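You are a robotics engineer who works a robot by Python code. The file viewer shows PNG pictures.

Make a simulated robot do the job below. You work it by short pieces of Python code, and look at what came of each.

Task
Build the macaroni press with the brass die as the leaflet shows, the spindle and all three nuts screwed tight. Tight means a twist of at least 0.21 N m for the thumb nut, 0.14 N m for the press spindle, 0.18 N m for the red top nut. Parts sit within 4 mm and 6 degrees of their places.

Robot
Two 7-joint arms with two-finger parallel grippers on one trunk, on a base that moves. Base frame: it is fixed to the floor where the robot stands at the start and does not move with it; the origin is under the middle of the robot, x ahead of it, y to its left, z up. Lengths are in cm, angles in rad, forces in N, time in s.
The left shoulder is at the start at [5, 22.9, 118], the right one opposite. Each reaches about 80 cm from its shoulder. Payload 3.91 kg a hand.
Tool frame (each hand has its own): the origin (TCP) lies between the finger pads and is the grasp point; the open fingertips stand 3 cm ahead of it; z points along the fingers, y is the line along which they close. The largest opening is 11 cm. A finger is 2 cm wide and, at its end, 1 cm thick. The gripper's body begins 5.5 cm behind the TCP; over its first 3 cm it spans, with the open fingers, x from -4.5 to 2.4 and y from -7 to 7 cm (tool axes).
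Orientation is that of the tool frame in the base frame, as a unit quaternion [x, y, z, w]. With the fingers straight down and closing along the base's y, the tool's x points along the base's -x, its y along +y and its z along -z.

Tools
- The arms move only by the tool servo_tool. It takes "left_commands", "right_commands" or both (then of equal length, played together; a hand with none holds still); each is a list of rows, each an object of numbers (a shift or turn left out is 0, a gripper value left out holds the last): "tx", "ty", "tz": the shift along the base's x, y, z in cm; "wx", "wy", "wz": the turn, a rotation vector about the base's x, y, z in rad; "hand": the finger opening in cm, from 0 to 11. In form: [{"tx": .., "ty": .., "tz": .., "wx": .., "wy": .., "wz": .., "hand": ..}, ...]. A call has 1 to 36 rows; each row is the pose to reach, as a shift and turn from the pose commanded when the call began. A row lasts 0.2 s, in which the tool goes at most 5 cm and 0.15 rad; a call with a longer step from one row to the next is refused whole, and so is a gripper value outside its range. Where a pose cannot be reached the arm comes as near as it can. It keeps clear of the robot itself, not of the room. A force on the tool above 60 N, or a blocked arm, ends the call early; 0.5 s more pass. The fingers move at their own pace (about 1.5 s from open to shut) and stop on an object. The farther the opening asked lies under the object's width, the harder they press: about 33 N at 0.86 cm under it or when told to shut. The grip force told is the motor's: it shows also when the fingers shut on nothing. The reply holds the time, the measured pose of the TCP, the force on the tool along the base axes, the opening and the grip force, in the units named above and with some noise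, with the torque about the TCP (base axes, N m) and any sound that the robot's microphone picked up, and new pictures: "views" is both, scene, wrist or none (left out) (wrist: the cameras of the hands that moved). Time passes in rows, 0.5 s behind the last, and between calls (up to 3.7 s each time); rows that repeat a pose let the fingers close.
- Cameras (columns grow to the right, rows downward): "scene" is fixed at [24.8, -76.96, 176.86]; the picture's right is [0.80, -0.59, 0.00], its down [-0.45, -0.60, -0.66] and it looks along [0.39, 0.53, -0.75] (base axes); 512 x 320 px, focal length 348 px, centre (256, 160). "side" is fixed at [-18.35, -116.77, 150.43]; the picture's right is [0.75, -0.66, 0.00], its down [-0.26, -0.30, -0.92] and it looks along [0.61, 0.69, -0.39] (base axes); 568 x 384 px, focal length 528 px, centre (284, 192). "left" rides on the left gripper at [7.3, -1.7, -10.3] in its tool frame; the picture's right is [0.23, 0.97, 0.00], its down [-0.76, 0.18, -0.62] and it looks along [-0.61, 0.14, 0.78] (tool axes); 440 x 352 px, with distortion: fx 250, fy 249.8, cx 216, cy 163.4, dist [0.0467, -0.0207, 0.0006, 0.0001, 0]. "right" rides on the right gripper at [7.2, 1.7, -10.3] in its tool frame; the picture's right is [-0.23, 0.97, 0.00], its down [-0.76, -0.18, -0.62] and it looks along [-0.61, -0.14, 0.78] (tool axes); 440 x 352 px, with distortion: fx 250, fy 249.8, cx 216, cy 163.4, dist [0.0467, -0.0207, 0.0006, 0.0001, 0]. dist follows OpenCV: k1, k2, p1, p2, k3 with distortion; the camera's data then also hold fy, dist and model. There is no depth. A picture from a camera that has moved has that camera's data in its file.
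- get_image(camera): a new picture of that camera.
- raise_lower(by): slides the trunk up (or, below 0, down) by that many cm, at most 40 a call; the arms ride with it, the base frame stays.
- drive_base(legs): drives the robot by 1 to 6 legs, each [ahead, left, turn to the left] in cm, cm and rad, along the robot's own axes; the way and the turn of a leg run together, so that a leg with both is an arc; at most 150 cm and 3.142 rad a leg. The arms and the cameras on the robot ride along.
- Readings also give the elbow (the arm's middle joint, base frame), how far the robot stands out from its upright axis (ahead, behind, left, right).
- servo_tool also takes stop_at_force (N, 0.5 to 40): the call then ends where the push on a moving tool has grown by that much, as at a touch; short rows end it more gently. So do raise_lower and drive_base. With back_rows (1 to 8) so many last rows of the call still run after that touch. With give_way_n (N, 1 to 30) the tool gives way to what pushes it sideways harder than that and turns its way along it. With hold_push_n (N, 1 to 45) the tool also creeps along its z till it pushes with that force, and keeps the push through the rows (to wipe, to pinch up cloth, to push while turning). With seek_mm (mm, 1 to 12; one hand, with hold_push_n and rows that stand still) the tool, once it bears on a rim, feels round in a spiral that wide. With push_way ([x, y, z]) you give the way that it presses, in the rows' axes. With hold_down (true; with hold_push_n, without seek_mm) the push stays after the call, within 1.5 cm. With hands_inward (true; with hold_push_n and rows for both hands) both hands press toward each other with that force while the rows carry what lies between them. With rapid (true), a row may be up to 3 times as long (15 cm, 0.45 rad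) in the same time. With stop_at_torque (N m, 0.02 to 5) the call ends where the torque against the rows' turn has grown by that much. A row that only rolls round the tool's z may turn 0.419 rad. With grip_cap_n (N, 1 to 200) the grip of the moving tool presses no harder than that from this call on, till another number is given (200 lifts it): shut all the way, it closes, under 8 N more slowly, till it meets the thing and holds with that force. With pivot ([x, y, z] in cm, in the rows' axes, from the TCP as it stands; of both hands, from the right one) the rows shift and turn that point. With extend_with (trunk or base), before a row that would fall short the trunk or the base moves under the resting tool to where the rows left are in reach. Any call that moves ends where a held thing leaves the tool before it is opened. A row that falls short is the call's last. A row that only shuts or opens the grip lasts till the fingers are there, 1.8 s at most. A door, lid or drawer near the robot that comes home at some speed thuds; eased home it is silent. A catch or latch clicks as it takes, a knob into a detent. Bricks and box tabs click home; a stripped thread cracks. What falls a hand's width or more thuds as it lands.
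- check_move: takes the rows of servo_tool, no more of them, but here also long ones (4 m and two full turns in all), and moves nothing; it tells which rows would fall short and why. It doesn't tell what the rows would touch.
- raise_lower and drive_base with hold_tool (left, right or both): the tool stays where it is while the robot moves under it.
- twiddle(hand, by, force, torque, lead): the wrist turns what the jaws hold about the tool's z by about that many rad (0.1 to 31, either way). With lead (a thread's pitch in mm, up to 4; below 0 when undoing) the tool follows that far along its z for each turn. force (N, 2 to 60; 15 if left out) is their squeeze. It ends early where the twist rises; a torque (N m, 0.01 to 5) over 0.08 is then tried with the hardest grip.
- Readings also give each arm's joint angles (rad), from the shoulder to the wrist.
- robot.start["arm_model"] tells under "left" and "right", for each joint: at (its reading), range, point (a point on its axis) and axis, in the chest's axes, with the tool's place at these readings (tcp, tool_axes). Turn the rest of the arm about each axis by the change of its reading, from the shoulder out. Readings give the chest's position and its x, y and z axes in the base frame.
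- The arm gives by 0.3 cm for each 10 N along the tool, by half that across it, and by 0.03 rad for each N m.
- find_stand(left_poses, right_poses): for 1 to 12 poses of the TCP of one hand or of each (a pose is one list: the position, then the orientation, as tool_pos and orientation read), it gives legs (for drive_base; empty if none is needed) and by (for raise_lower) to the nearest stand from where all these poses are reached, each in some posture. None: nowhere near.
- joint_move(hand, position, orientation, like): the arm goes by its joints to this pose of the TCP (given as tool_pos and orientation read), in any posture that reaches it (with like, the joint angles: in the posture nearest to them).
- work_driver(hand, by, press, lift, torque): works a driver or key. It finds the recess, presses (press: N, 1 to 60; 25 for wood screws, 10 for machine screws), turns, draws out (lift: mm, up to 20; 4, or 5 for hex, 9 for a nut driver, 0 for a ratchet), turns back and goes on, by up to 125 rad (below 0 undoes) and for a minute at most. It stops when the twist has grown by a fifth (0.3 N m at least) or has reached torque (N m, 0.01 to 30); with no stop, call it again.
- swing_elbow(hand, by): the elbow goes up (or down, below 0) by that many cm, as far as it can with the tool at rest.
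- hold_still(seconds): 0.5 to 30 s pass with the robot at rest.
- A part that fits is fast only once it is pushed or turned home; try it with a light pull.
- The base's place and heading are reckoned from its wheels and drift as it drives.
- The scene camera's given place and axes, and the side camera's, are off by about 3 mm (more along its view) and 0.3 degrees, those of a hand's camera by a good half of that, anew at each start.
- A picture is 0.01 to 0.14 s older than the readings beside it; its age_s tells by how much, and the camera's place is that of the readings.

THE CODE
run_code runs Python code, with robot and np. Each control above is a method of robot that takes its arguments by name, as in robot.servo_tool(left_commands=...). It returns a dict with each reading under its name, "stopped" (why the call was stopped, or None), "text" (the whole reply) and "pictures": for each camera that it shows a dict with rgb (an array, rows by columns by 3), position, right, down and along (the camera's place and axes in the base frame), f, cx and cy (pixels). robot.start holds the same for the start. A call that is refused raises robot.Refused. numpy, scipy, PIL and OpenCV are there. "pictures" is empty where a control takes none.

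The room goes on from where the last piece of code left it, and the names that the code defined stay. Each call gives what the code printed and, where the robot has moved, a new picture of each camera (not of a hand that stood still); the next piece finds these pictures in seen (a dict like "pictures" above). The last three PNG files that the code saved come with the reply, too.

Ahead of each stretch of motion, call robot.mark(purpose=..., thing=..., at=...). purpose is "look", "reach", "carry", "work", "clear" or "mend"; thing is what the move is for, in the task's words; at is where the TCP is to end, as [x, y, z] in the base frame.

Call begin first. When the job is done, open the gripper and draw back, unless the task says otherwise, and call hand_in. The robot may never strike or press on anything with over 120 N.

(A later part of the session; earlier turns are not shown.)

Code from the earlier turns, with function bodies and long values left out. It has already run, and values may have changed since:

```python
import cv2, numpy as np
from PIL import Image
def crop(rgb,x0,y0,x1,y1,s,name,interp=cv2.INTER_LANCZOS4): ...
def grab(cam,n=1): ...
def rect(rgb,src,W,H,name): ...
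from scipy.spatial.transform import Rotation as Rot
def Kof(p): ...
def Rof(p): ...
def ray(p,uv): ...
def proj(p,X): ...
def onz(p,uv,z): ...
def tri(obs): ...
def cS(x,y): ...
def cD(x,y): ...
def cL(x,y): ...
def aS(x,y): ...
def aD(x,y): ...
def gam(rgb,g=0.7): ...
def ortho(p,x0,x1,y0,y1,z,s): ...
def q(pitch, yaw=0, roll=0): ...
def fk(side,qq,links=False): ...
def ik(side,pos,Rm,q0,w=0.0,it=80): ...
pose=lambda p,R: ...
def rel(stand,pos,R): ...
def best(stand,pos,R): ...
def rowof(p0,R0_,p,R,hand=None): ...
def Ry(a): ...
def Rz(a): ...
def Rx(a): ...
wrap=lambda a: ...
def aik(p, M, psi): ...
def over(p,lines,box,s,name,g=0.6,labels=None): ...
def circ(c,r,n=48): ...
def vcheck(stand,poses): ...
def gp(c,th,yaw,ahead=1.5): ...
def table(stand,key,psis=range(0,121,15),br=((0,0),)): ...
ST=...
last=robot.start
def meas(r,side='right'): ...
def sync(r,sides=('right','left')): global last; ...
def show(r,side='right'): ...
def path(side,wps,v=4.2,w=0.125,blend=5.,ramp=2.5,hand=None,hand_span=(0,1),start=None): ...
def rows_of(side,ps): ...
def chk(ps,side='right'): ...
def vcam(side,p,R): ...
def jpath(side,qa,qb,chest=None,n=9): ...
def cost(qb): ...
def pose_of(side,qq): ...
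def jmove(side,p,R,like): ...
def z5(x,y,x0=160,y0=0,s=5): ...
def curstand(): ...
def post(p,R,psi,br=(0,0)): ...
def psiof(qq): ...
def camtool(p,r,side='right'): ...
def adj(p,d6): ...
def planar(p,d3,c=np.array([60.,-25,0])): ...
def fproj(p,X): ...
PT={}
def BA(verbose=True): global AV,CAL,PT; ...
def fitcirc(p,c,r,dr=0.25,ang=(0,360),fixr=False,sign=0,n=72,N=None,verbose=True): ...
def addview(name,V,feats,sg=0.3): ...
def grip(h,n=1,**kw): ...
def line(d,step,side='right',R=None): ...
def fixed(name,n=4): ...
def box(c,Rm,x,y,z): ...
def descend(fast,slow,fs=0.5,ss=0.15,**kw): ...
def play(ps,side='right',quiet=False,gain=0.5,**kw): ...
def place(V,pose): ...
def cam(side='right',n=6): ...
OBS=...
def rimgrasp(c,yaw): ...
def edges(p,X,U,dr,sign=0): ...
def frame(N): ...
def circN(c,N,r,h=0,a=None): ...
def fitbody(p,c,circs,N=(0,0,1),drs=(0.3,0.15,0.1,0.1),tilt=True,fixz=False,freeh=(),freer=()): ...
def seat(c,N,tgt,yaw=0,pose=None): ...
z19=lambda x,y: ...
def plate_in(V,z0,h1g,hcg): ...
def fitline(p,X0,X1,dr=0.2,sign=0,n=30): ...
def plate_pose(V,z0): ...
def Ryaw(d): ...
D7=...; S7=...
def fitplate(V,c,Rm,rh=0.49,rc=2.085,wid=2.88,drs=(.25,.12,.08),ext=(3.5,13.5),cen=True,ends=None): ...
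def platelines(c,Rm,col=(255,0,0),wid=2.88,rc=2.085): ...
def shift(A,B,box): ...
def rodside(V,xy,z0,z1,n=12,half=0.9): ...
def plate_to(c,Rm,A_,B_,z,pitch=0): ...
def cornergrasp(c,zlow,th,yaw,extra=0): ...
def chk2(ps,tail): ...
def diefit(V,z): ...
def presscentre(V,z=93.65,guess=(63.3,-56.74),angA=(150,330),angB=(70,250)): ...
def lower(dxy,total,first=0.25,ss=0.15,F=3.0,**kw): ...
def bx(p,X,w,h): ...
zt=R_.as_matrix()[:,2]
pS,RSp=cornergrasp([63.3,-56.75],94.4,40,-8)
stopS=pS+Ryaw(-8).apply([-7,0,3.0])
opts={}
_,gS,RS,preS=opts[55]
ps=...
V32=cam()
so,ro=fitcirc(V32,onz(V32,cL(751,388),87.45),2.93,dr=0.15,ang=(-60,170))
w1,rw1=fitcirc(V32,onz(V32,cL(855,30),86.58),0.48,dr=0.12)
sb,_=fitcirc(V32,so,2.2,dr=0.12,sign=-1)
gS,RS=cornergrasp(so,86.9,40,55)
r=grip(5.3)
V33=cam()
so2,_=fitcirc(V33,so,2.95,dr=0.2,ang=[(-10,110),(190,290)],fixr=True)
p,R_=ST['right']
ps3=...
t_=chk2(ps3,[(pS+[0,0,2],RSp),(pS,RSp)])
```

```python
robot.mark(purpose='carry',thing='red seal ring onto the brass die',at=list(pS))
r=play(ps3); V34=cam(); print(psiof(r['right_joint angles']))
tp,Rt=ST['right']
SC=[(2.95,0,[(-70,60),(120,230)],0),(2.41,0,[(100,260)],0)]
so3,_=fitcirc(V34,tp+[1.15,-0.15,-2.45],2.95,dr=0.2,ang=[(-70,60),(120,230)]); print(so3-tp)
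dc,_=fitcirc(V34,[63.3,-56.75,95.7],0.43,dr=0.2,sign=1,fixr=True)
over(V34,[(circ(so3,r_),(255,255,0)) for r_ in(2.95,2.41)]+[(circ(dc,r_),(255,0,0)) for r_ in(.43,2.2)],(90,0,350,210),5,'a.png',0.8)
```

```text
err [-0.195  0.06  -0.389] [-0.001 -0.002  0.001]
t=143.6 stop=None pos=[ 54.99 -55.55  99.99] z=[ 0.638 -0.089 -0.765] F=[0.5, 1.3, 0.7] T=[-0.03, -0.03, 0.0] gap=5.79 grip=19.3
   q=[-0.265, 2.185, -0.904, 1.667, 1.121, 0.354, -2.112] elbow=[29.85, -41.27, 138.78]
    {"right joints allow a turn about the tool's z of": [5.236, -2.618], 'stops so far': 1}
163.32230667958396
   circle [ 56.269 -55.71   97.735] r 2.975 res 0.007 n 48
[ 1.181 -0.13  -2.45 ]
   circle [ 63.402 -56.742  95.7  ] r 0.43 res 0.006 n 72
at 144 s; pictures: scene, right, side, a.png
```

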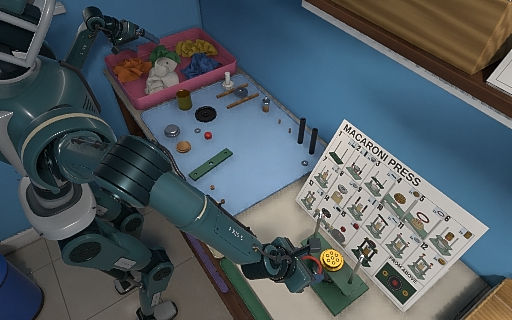

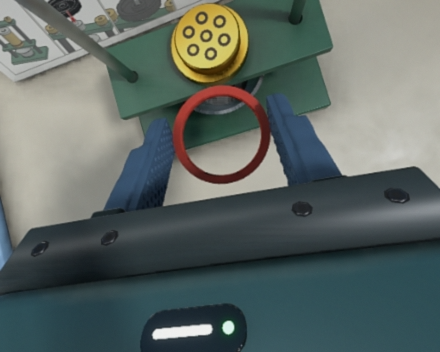

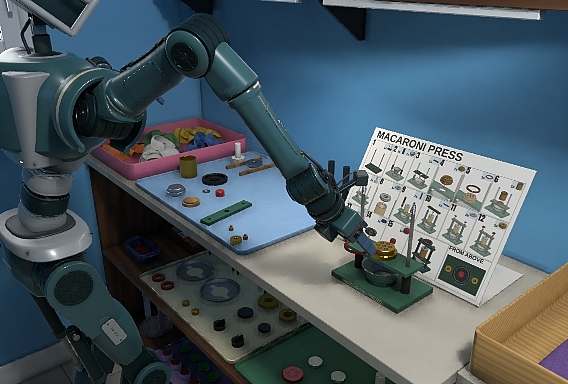

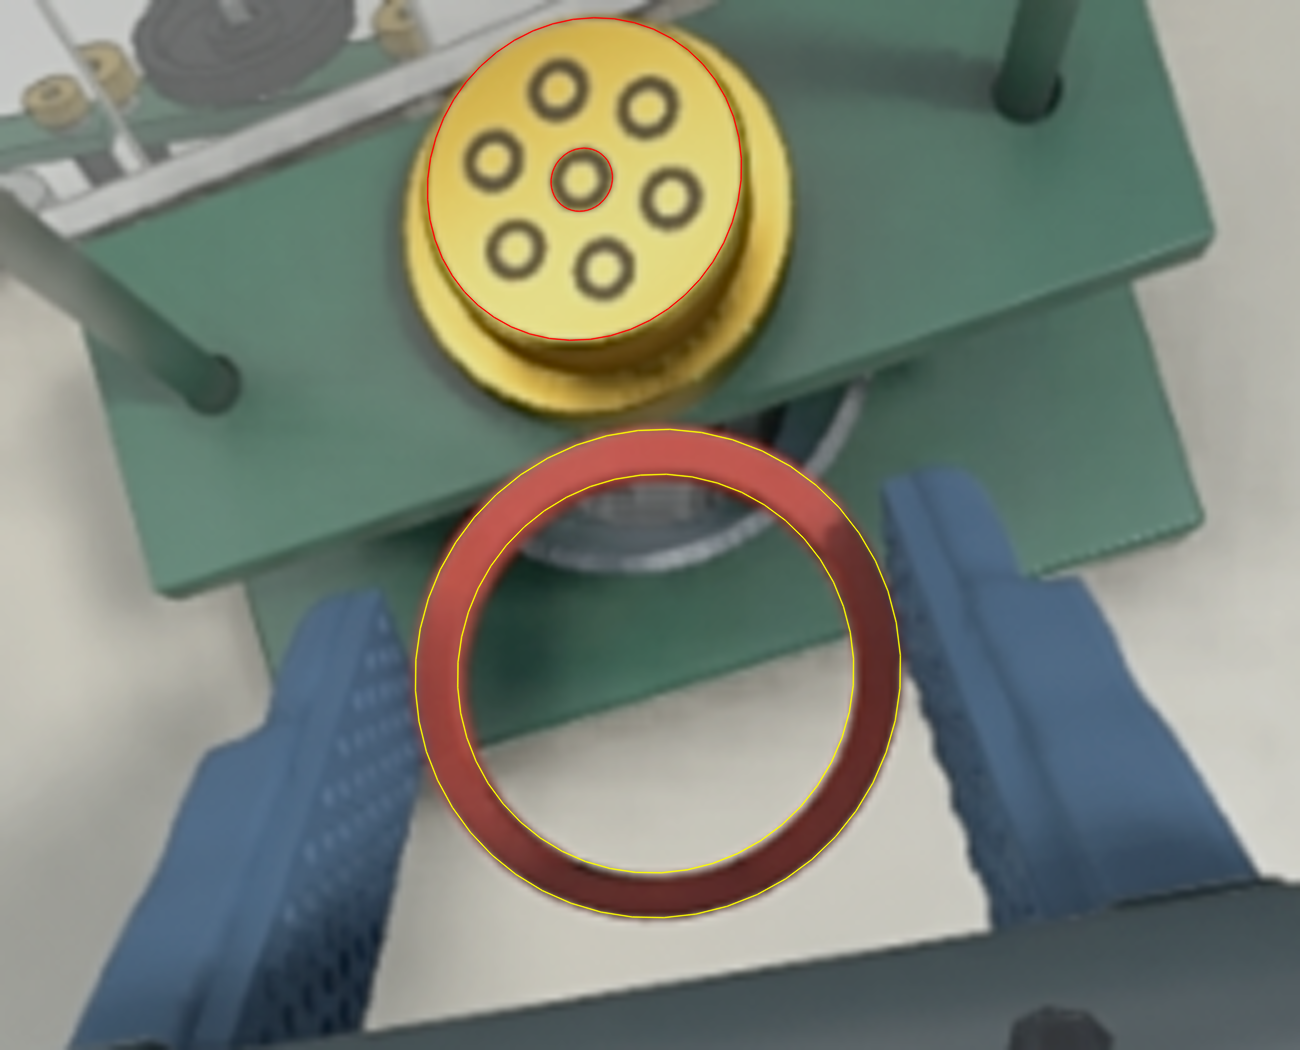

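```python
tg=np.r_[tp[:2]+(np.array([63.33,-56.72])-so3[:2]),99.2]
r=play(path('right',[(tg+[0,0,0.6],Rt),(tg,Rt)],v=2.8,blend=1.5),gain=0.3); V35=cam(); tp,Rt=ST['right']
so4,_=fitcirc(V35,tp+[1.18,-0.13,-2.45],2.975,dr=0.15,ang=[(-70,60),(120,230)],fixr=True)
dc,_=fitcirc(V35,[63.3,-56.75,95.7],0.43,dr=0.2,sign=1,fixr=True); print(dc-so4)
over(V35,[(circ(so4,r_),(255,255,0)) for r_ in(2.95,2.41)]+[(circ(dc,r_),(255,0,0)) for r_ in(.43,2.2)],(140,60,310,210),6,'a.png',0.8)
```

```text
err [0.211 0.02  0.25 ] [-0.002 -0.001 -0.   ]
t=145.2 stop=None pos=[ 62.36 -56.57  99.45] z=[ 0.638 -0.091 -0.765] F=[-0.1, -0.6, -0.1] T=[-0.07, 0.02, -0.03] gap=5.79 grip=19.5
   q=[-0.63, 2.204, -0.592, 1.436, 1.054, 0.377, -1.873] elbow=[35.68, -40.75, 136.17]
    {"right joints allow a turn about the tool's z of": [4.887, -2.618], 'stops so far': 1}
   circle [ 63.366 -56.707  96.825] r 2.975 res 0.011 n 48
   circle [ 63.171 -56.825  95.7  ] r 0.43 res 0.001 n 72
[-0.195 -0.119 -1.125]
at 145 s; pictures: scene, right, side, a.png
```

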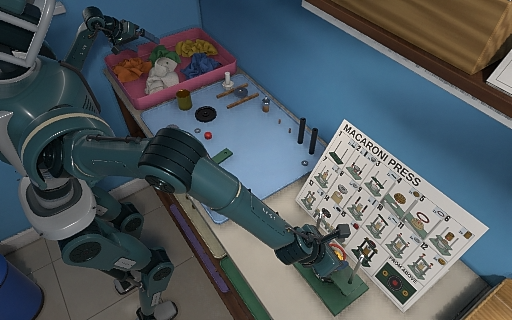

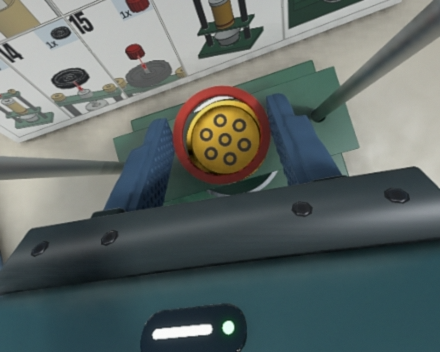

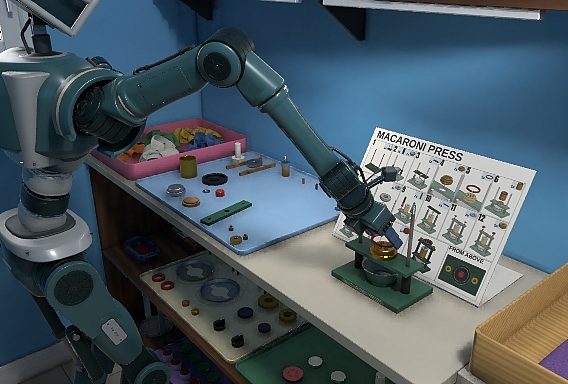

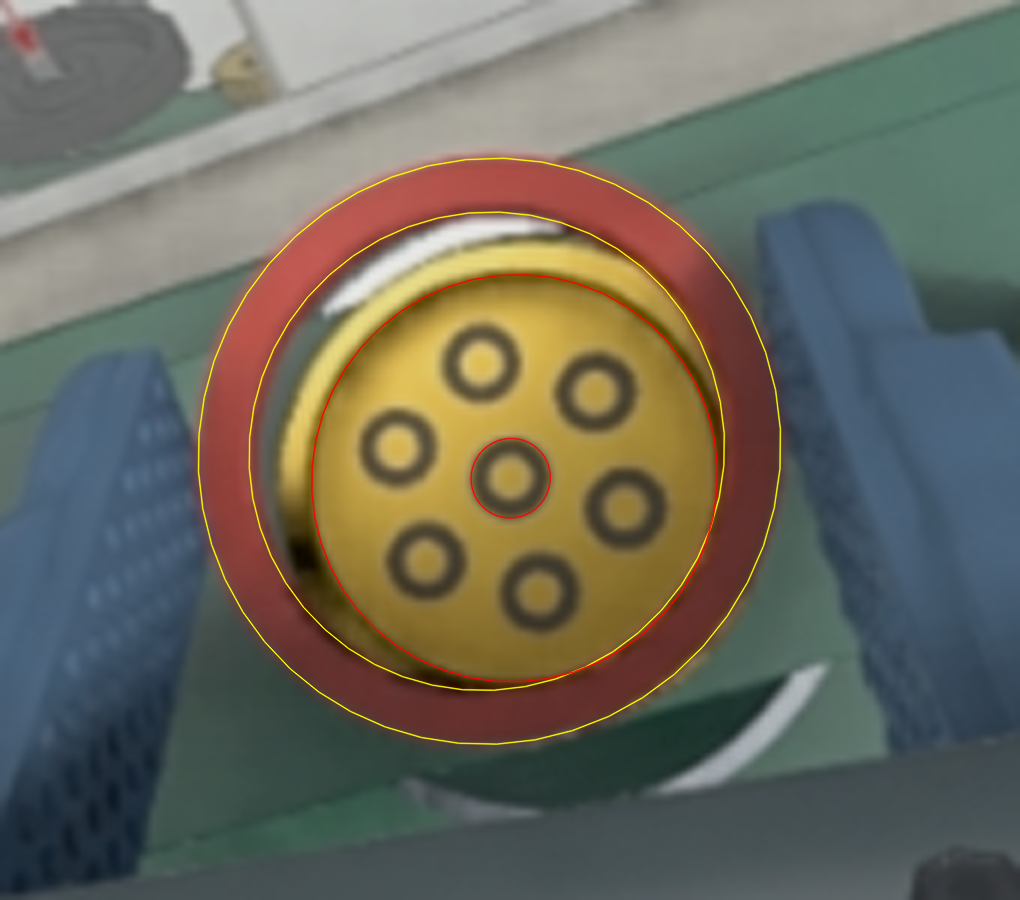

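```python
r=lower([-0.17,-0.10],2.8,first=0.3,ss=0.2,F=3); V36=cam(); print('sank',99.42-r['right_tool_pos'][2])
crop(gam(V36['rgb'],0.8),140,60,310,210,6,'a.png'); crop(gam(grab('side',4)['rgb'],0.8),350,220,420,280,14,'b.png')
```

```text
t=147.4 stop=stopped in row 9 (right hand): the force on the tool changed by as much as was asked; the commanded pose now lies on the row's line, as far along as the tool got pos=[ 62.19 -56.68  98.12] z=[ 0.636 -0.093 -0.766] F=[0.6, 0.0, -0.4] T=[-0.01, 0.01, -0.01] gap=5.79 grip=20.0
   q=[-0.663, 2.171, -0.562, 1.421, 1.075, 0.368, -1.913] elbow=[35.72, -40.91, 134.97]
    {"right joints allow a turn about the tool's z of": [5.061, -2.618], 'stops so far': 1, 'stopped in row 9 (right hand)': "the force on the tool changed by as much as was asked; the commanded pose now lies on the row's line, as far along as the tool got"}
sank 1.2999999999999972
at 147 s; pictures: scene, right, side, a.png, b.png
```

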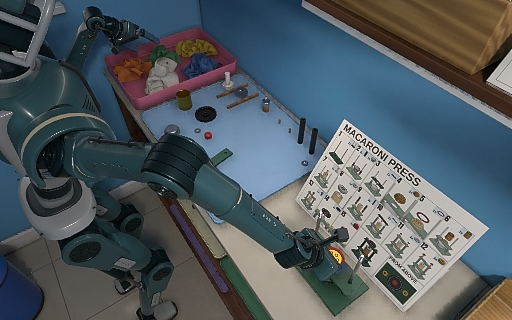

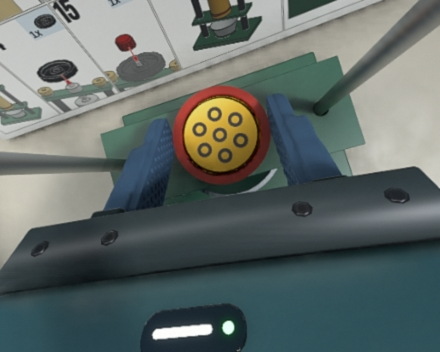

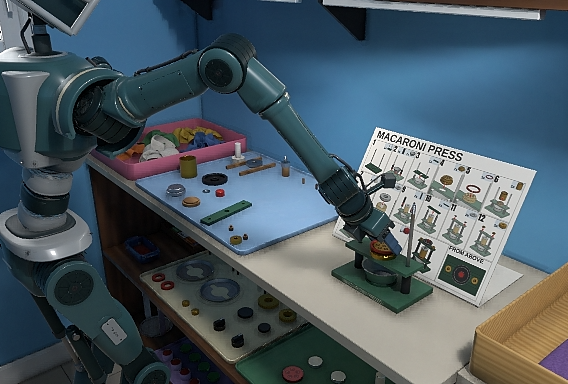

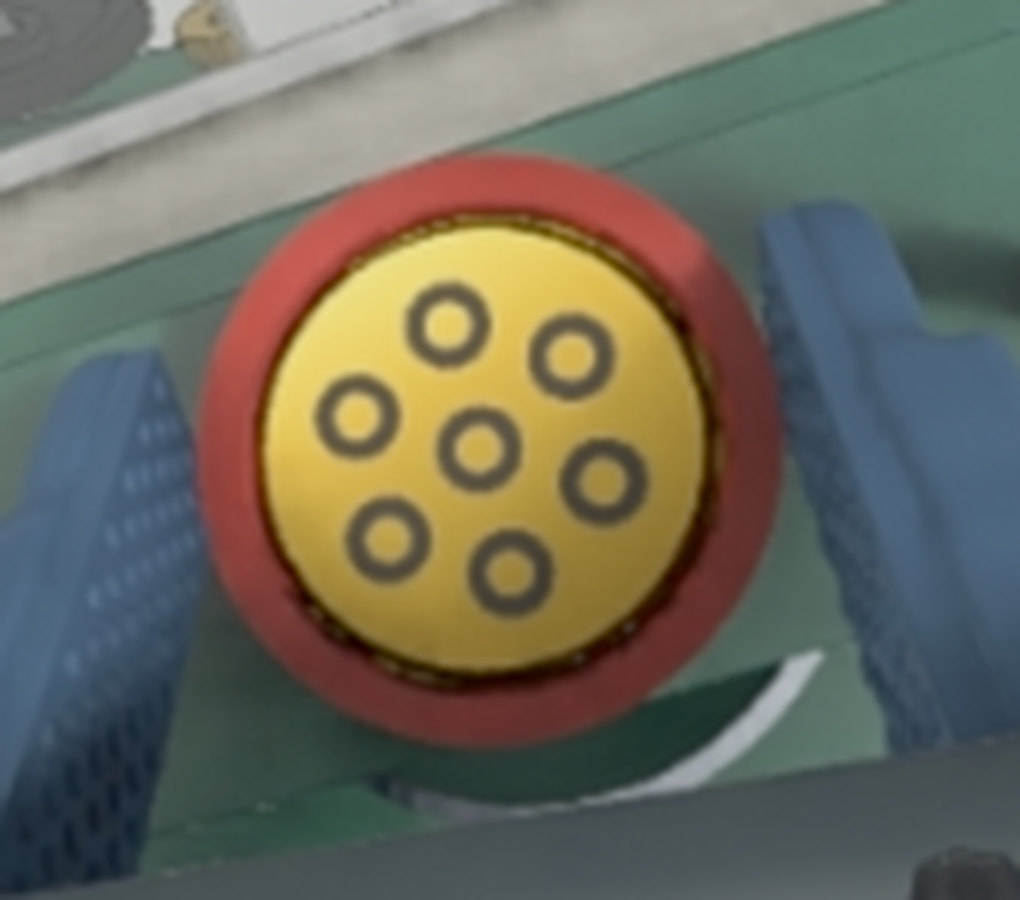

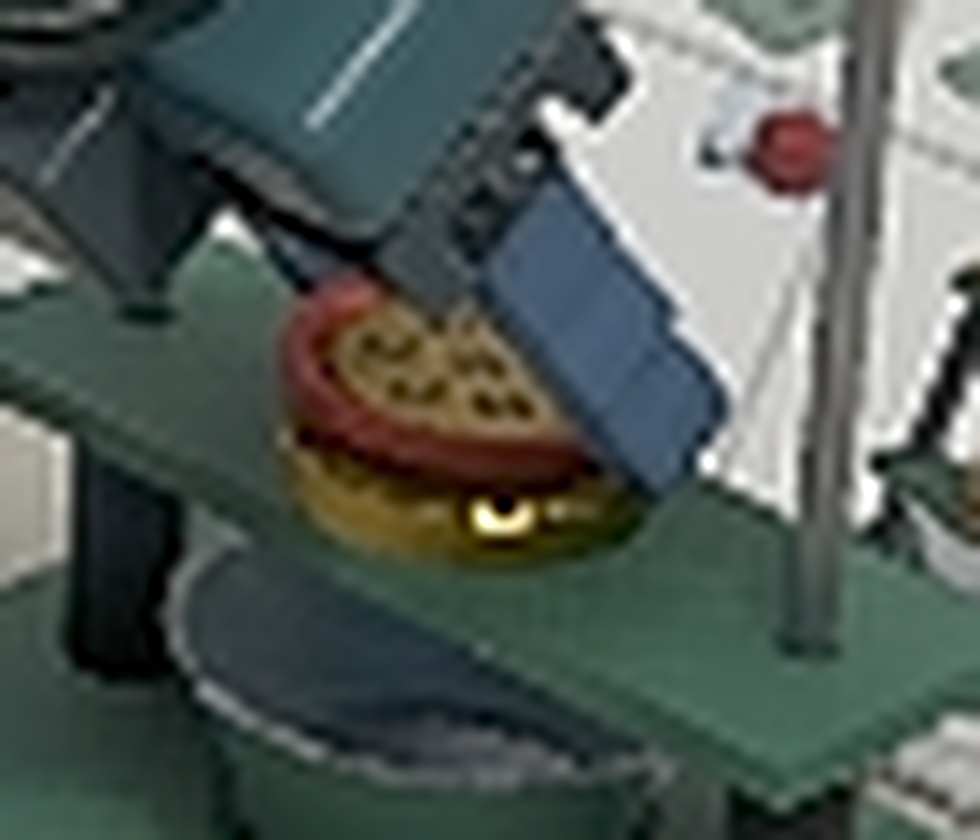

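```python
r=lower([0,0],1.2,first=0.12,ss=0.12,F=7); V37=cam()
crop(gam(V37['rgb'],0.8),140,60,310,210,6,'a.png'); crop(gam(grab('side',4)['rgb'],0.8),350,220,420,280,14,'b.png')
```

```text
t=150.4 stop=stopped in row 11 (right hand): the force on the tool changed by as much as was asked; the commanded pose now lies on the row's line, as far along as the tool got pos=[ 62.13 -56.6   97.38] z=[ 0.643 -0.09  -0.761] F=[-0.6, 0.6, 2.9] T=[0.05, -0.05, 0.0] gap=5.79 grip=19.7
   q=[-0.672, 2.14, -0.534, 1.414, 1.068, 0.351, -1.932] elbow=[35.57, -41.61, 134.51]
    {"right joints allow a turn about the tool's z of": [5.061, -2.618], 'stops so far': 1, 'stopped in row 11 (right hand)': "the force on the tool changed by as much as was asked; the commanded pose now lies on the row's line, as far along as the tool got"}
at 150 s; pictures: scene, right, side, a.png, b.png
```

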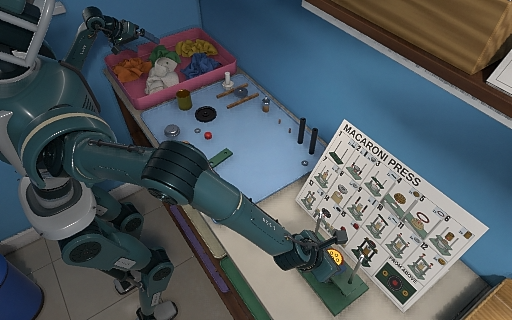

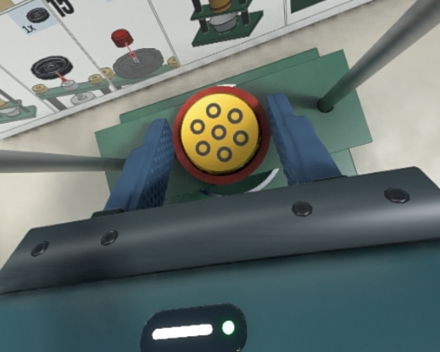

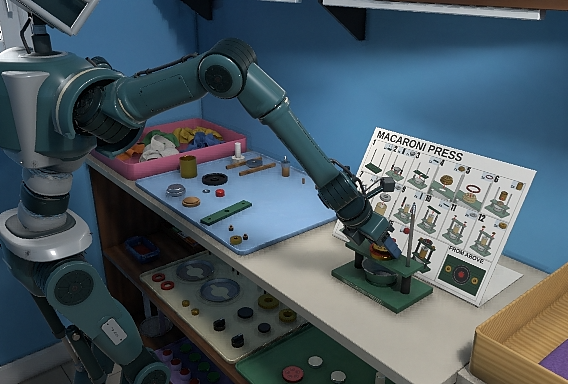

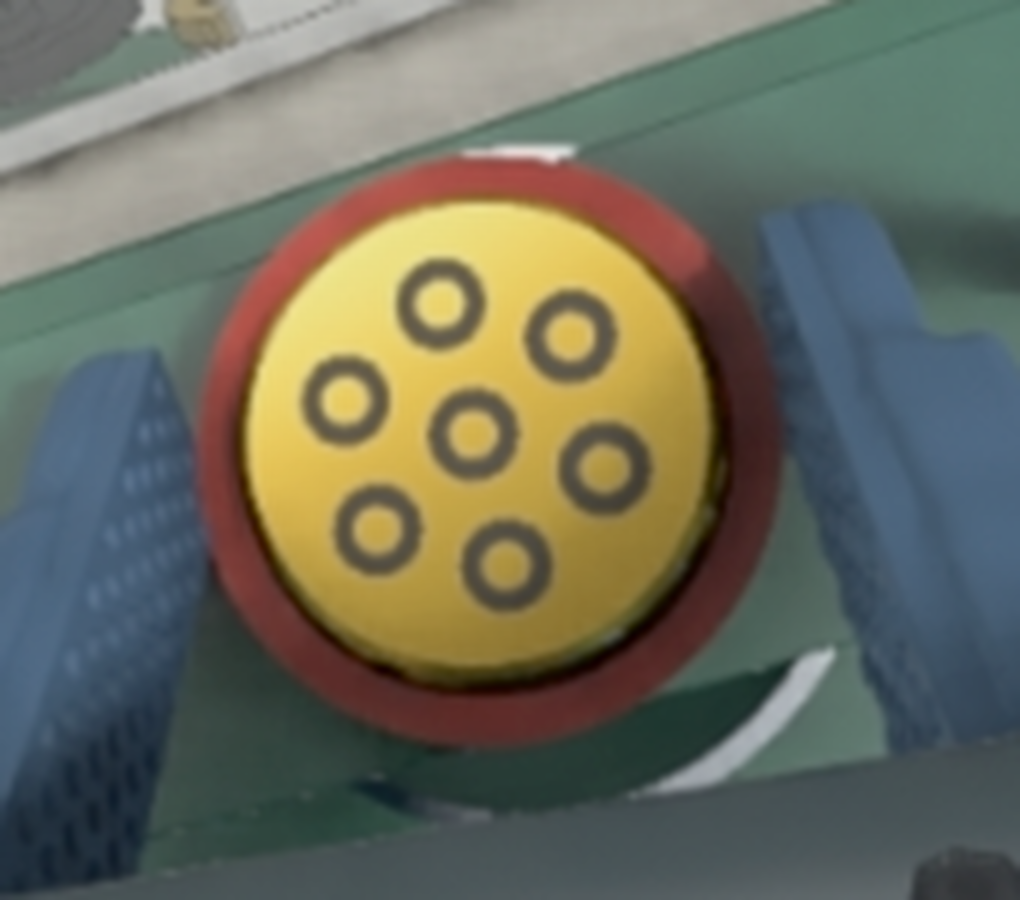

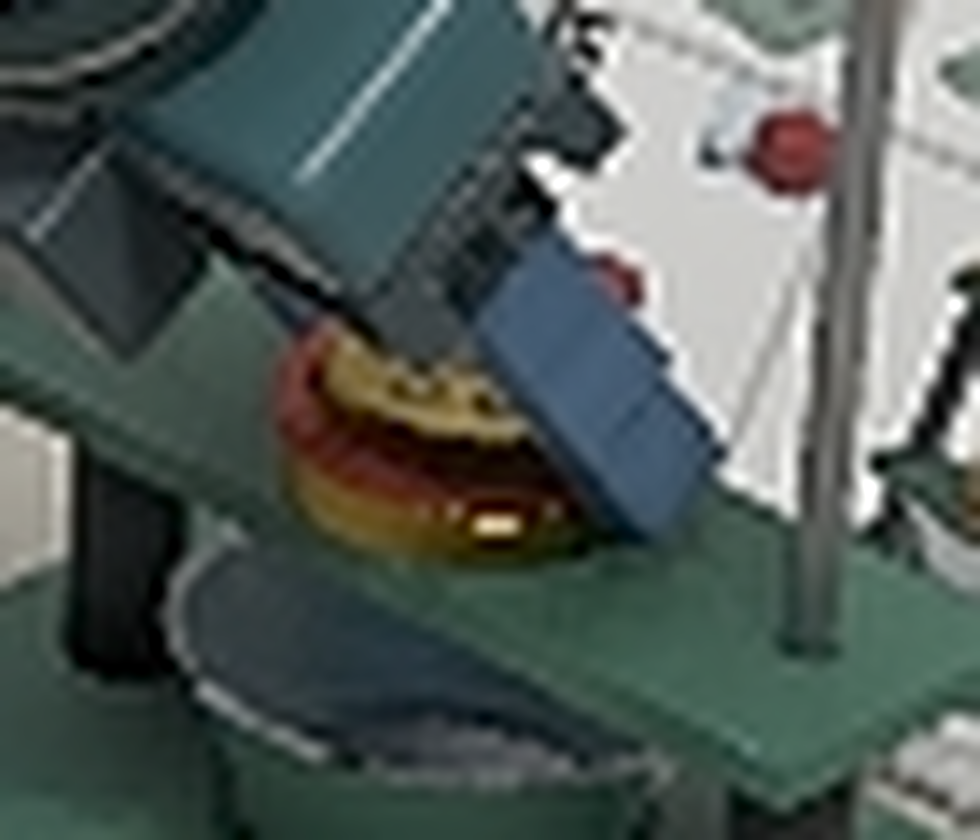

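```python
robot.mark(purpose='clear',thing='red seal ring on the die',at=[56,-55.7,102])
r=grip(7.2); V38=cam()
p,R_=ST['right']; zt=R_.as_matrix()[:,2]
b0=PT['barrel']; print(b0)
pB,RBp=gp([63.3,-56.75,94.93+4.4],42,-8); stopBr=pB+Ryaw(-8).apply([-7.5,0,2.6])
opts={}
for yw in (45,60):
    gB,RB=gp([67.1,27.3,90.7],42,yw); preB=gB+Ryaw(yw).apply([-3.5,0,6])
    ps=path('right',[(p-6*zt+[-2,0,0],R_),([56,-38,101],q(40,5,180)),([61,-5,99],q(41,yw*.7,180)),(preB,RB)],blend=[3,8,8]); opts[yw]=(ps,gB,RB,preB)
    print(yw,len(ps),chk2(ps,[]),'|',chk2(ps,[(gB,RB),(gB+[0,0,6],RB),([62,-5,101],q(42,yw/2,180)),([54,-40,103],q(42,0,180)),(stopBr,RBp),(pB,RBp)]))
L=[(circ([b0[0],b0[1],z],r_),col) for z,r_,col in((92.4,2.65,(255,0,0)),(86.3,2.65,(0,0,255)))]
Image.fromarray(np.hstack([over(D7,L,bx(D7,b0-[0,0,3],36,36),16,None,0.8),over(S7,L,bx(S7,b0-[0,0,3],36,36),16,None,0.8)])).save('a.png')
```

```text
t=150.9 stop=None pos=[ 62.08 -56.57  97.09] z=[ 0.639 -0.092 -0.764] F=[0.9, 0.9, -0.8] T=[0.04, 0.0, 0.02] gap=7.22 grip=0.2
   q=[-0.672, 2.138, -0.532, 1.414, 1.068, 0.349, -1.934] elbow=[35.57, -41.61, 134.51]
    {"right joints allow a turn about the tool's z of": [5.061, -2.618], 'stops so far': 1}
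[66.968 27.332 92.468]
45 24 every row is in reach | every row is in reach
60 24 every row is in reach | every row is in reach
at 151 s; pictures: scene, right, side, a.png
```

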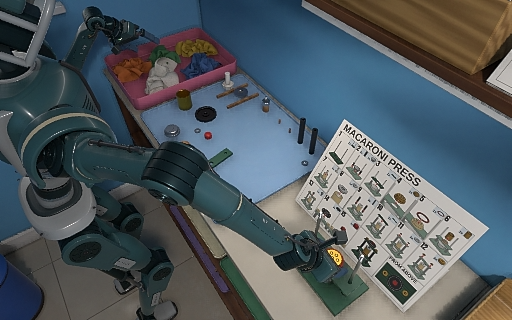

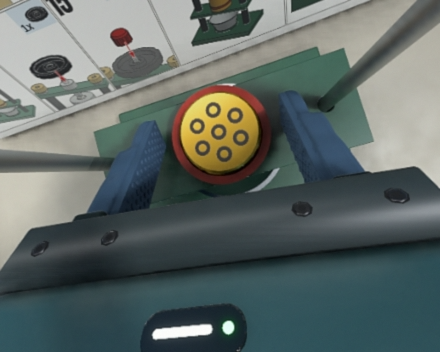

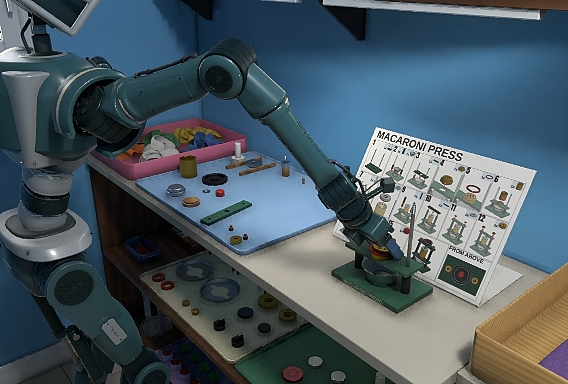

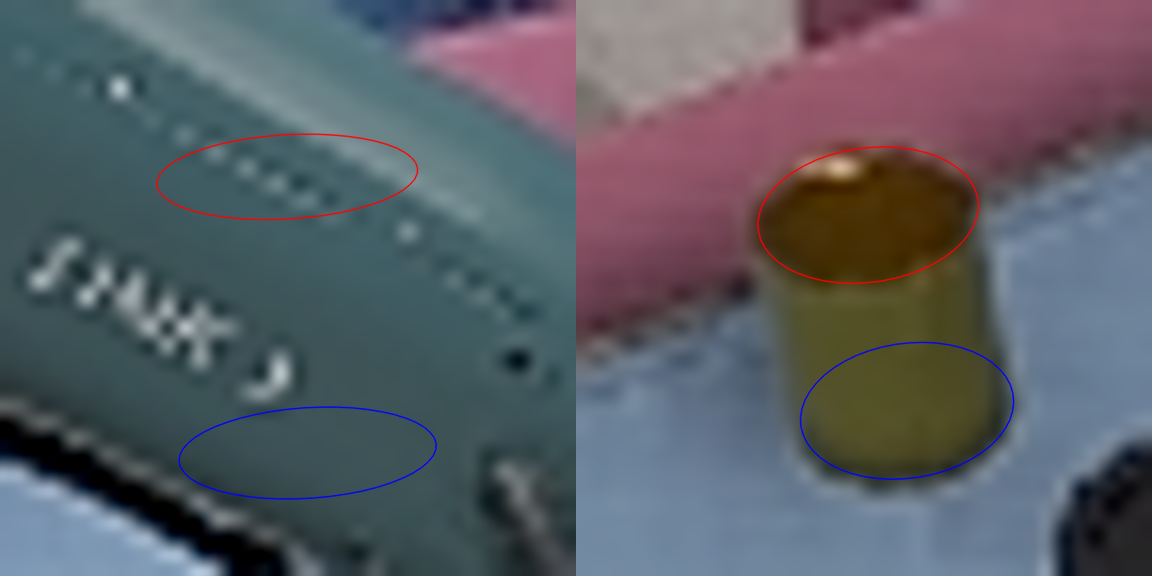

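```python
def release(h):
    r=grip(h); pm,Rm=meas(r); p,R_=ST['right']; ST['right']=[p+0.65*(pm-p),Rot.from_rotvec(0.65*(Rm*R_.inv()).as_rotvec())*R_]; return r
ST['right']=list(meas(last)); p,R_=ST['right']
gB,RB=gp([67.0,27.4,90.7],42,50); preB=gB+Ryaw(50).apply([-3.5,0,6])
ps=path('right',[(p-6*zt+[-2,0,0],R_),([56,-38,101],q(40,5,180)),([61,-5,99],q(41,35,180)),(preB,RB)],blend=[3,8,8],hand=7.6,hand_span=(0.5,1))
t_=chk2(ps,[(gB,RB)]); print(t_)
robot.mark(purpose='reach',thing='brass barrel',at=list(gB))
if t_.startswith('every'):
    r=play(ps); V39=cam(); print(psiof(r['right_joint angles']))
    over(V39,[(circ([67,27.4,92.45],r_),(255,255,0)) for r_ in(2.8,)],(0,0,440,220),3.4,'a.png',0.8)
```

```text
every row is in reach
   err [ 0.145 -0.26   0.145] [0.001 0.002 0.004]
t=156.2 stop=None pos=[64.25 23.69 97.96] z=[ 0.427  0.515 -0.743] F=[0.3, 0.4, -0.5] T=[0.0, -0.02, -0.01] gap=7.6 grip=0.1
   q=[0.899, 0.04, -1.18, 1.613, 0.548, -1.22, -2.658] elbow=[48.07, -13.87, 104.11]
    {"right joints allow a turn about the tool's z of": [1.745, -2.094], 'stops so far': 1}
49.08680969774342
at 156 s; pictures: scene, right, side, a.png
```

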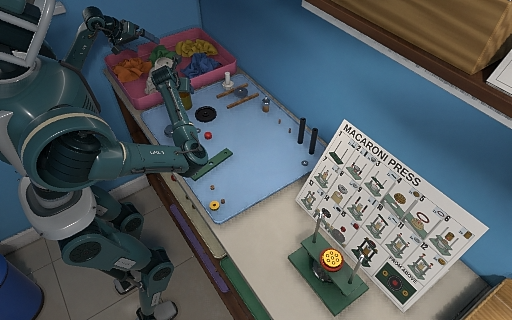

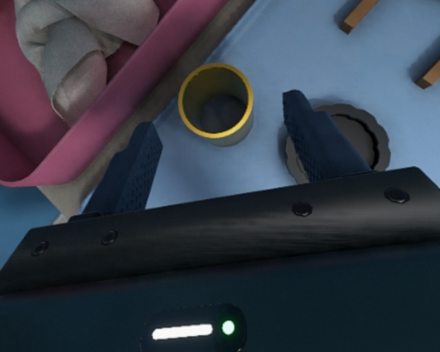

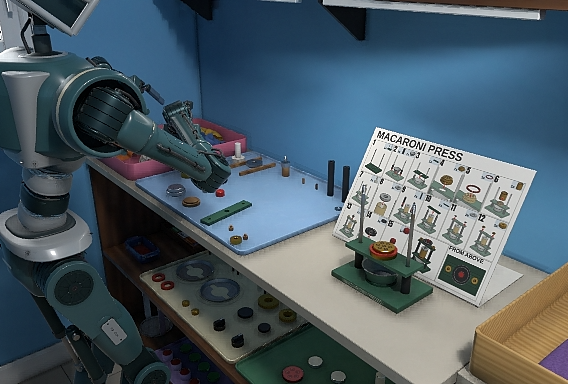

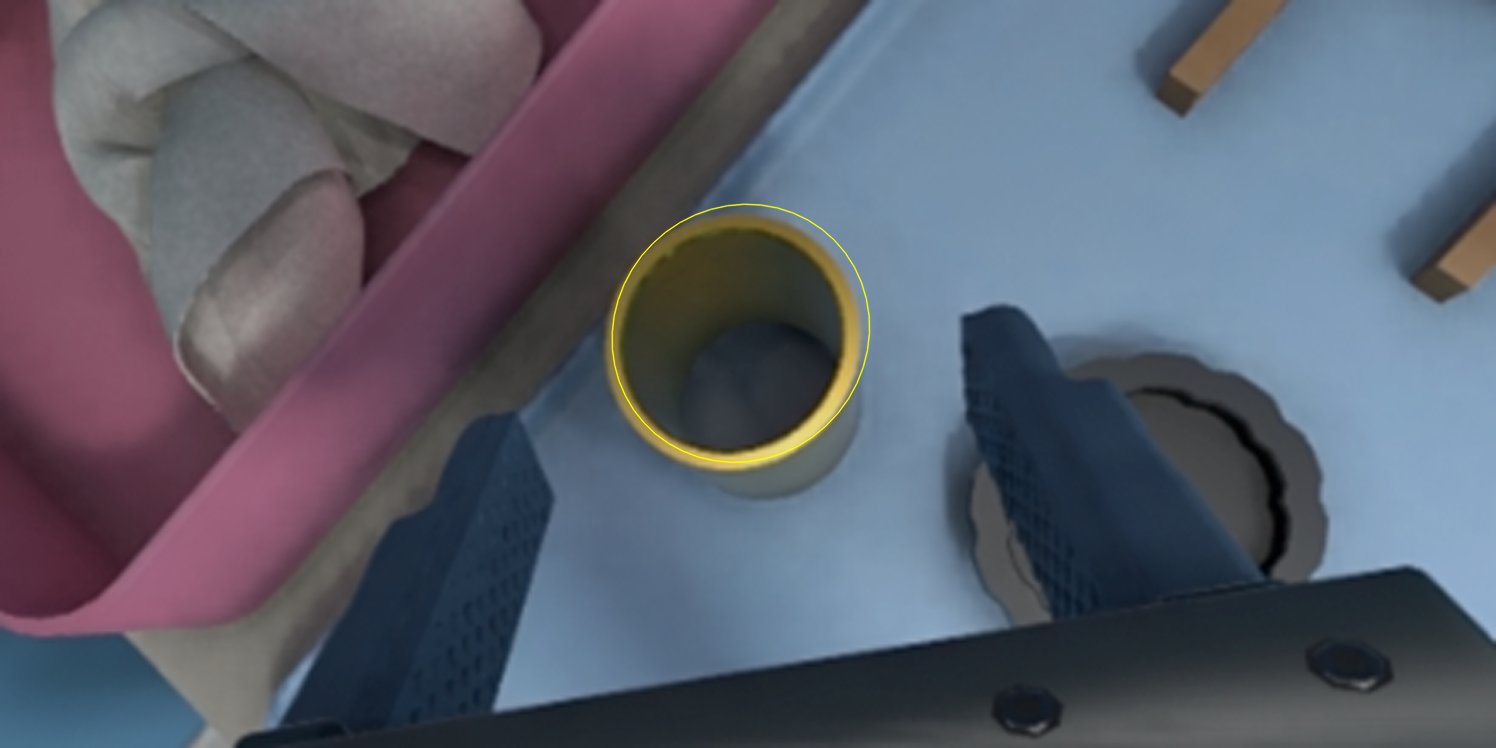

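```python
bt,rb=fitcirc(V39,onz(V39,cL(734,341),92.45),2.77,dr=0.15,sign=-1,ang=(100,330)); bi,rbi=fitcirc(V39,bt,2.43,dr=0.12,sign=1)
fitbody(V39,bi,[(rbi,0,[(0,360)],1),(rb,-6.1,[(190,270)],0),(rbi,-6.1,[(0,90)],0)],drs=(.2,.1,.1),tilt=False,freeh=(1,2),fixz=True)
gB,RB=gp([bi[0],bi[1],90.7],42,50)
r=play(path('right',[(gB+Ryaw(50).apply([-1.5,0,2]),RB),(gB,RB)],v=2.6,blend=2,hand=7.2),gain=0.3); r=grip(4.8); V40=cam()
b2,rb2=fitcirc(V40,bi,rbi,dr=0.2,sign=1); print(b2-ST['right'][0])
p,R_=ST['right']
ps3=path('right',[(p+[0,0,5],R_),([62,-5,101],q(42,25,180)),([54,-40,103.5],q(42,0,180)),(stopBr,RBp)],blend=[2.5,8,6],v=4)
t_=chk2(ps3,[(pB+[0,0,2],RBp),(pB,RBp)]); print(t_,stopBr)
if 5.3<r['right_finger_gap']<5.7 and t_.startswith('every'):
    robot.mark(purpose='carry',thing='brass barrel onto the seal',at=list(pB))
    r=play(ps3,gain=0.3); V41=cam(); print(psiof(r['right_joint angles']))
    crop(gam(V41['rgb'],0.8),90,0,350,210,5,'a.png')
```

```text
circle [66.768 27.421 92.45 ] r 2.784 res 0.005 n 45
   circle [66.767 27.429 92.45 ] r 2.457 res 0.008 n 72
   body [66.769 27.428 92.45 ] tilt deg [-0.  0.] h [np.float64(-0.0), np.float64(-5.98), np.float64(-6.27)] r [np.float64(2.457), np.float64(2.784), np.float64(2.457)] res 0.0042
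   err [-0.082  0.17   0.085] [-0.     0.005  0.004]
t=157.6 stop=None pos=[66.04 26.83 91.9 ] z=[ 0.424  0.514 -0.746] F=[-0.3, -0.5, 0.3] T=[-0.01, -0.05, 0.01] gap=7.22 grip=0.0
   q=[0.848, -0.059, -1.223, 1.347, 0.494, -1.03, -2.714] elbow=[47.25, -11.06, 103.43]
    {"right joints allow a turn about the tool's z of": [1.571, -1.745], 'stops so far': 1}
t=158.5 stop=None pos=[66.02 26.83 91.91] z=[ 0.433  0.509 -0.744] F=[-1.0, -0.6, 0.1] T=[0.0, -0.07, -0.01] gap=5.56 grip=26.4
   q=[0.846, -0.061, -1.225, 1.349, 0.482, -1.035, -2.702] elbow=[46.96, -10.87, 103.05]
    {"right joints allow a turn about the tool's z of": [1.571, -1.745], 'stops so far': 1}
   circle [66.706 27.466 92.45 ] r 2.464 res 0.007 n 72
[0.608 0.755 0.61 ]
every row is in reach [ 54.879 -55.567 103.045]
   err [ 0.021 -0.033 -0.115] [-0.001 -0.001 -0.002]
t=164.0 stop=None pos=[ 54.9  -55.6  102.93] z=[ 0.663 -0.096 -0.742] F=[0.3, -0.5, -2.9] T=[-0.03, 0.01, 0.01] gap=5.55 grip=26.5
   q=[-0.035, 2.176, -0.977, 1.703, 0.808, 0.281, -1.874] elbow=[26.01, -41.75, 138.89]
    {"right joints allow a turn about the tool's z of": [5.236, -2.793], 'stops so far': 1}
154.22776648324546
at 164 s; pictures: scene, right, side, a.png
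```

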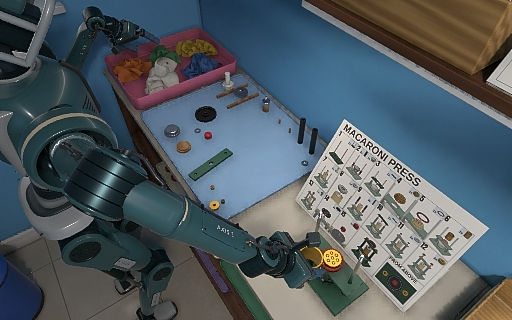

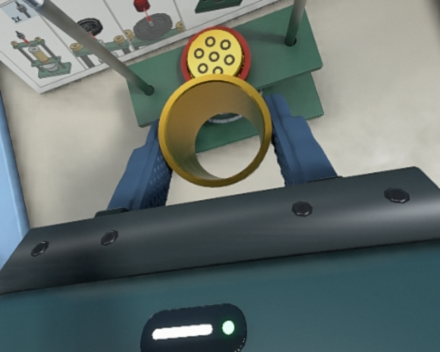

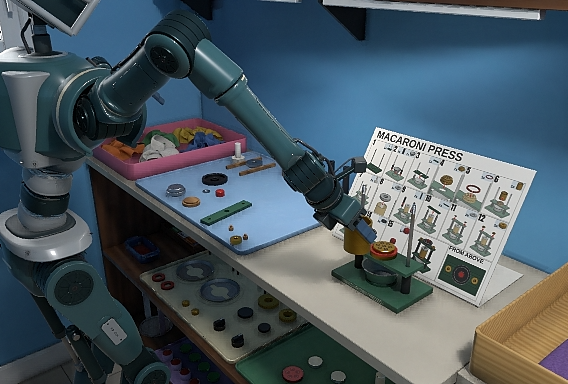

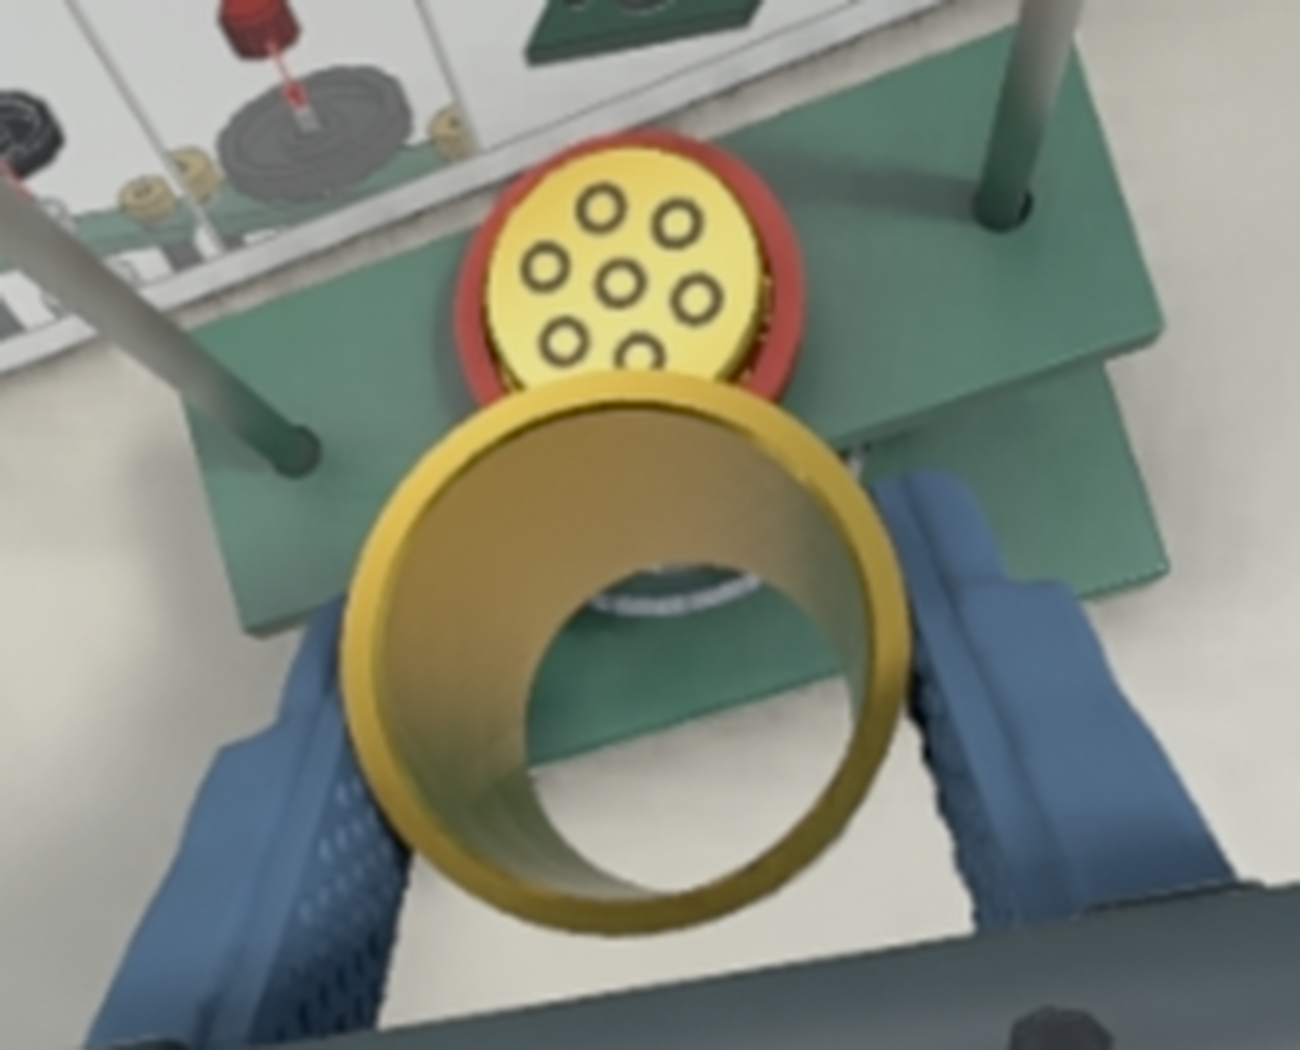

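```python
tp,Rt=ST['right']
BAR=[(2.8,0,[(-60,60),(130,230)],0),(2.42,-6.15,[(-40,160)],0)]
bt,Nb=fitbody(V41,tp+[1.0,-0.14,0.6],BAR,drs=(.25,.12,.08),fixz=True,freer=(0,1))
dc,_=fitcirc(V41,[63.3,-56.75,95.7],0.43,dr=0.2,sign=1,fixr=True)
tg,Rg=seat(bt,Nb,[dc[0],dc[1],95.7+0.45+6.15]); print(tg)
r=play(path('right',[(tg+[0,0,0.7],Rg),(tg,Rg)],v=2.8,blend=1.5),gain=0.3); V42=cam(); tp,Rt=ST['right']
bt,Nb=fitbody(V42,tp+[1.0,-0.14,0.6],BAR,drs=(.25,.12,.08),fixz=True,freer=(0,1)); bb=bt-6.15*Nb
dc,_=fitcirc(V42,[63.3,-56.75,95.7],0.43,dr=0.2,sign=1,fixr=True); print(dc-bb)
over(V42,[(circ(bb,2.42),(255,0,0)),(circ(dc,0.43),(0,0,255)),(circ(dc,2.2),(0,0,255))],(140,60,310,210),6,'a.png',0.8)
```

```text
body [ 55.866 -55.702 103.61 ] tilt deg [ 0.   -0.01] h [np.float64(0.0), np.float64(-6.15)] r [np.float64(2.774), np.float64(2.398)] res 0.0047
   circle [ 63.38  -56.819  95.7  ] r 0.43 res 0.007 n 72
[ 62.4   -56.694 101.7  ]
   err [-0.02   0.104 -0.25 ] [-0.001 -0.001 -0.002]
t=165.6 stop=None pos=[ 62.38 -56.59 101.45] z=[ 0.663 -0.096 -0.742] F=[-0.3, 0.4, -3.0] T=[0.02, 0.05, -0.01] gap=5.55 grip=26.4
   q=[-0.443, 2.135, -0.607, 1.461, 0.742, 0.304, -1.669] elbow=[32.46, -42.04, 136.62]
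    {"right joints allow a turn about the tool's z of": [4.887, -2.618], 'stops so far': 1}
   body [ 63.31  -56.844 102.225] tilt deg [-1.23 -0.64] h [np.float64(0.0), np.float64(-6.15)] r [np.float64(2.825), np.float64(2.352)] res 0.0111
   circle [ 63.333 -56.762  95.7  ] r 0.43 res 0.007 n 72
[-0.109  0.013 -0.377]
at 166 s; pictures: scene, right, side, a.png
```

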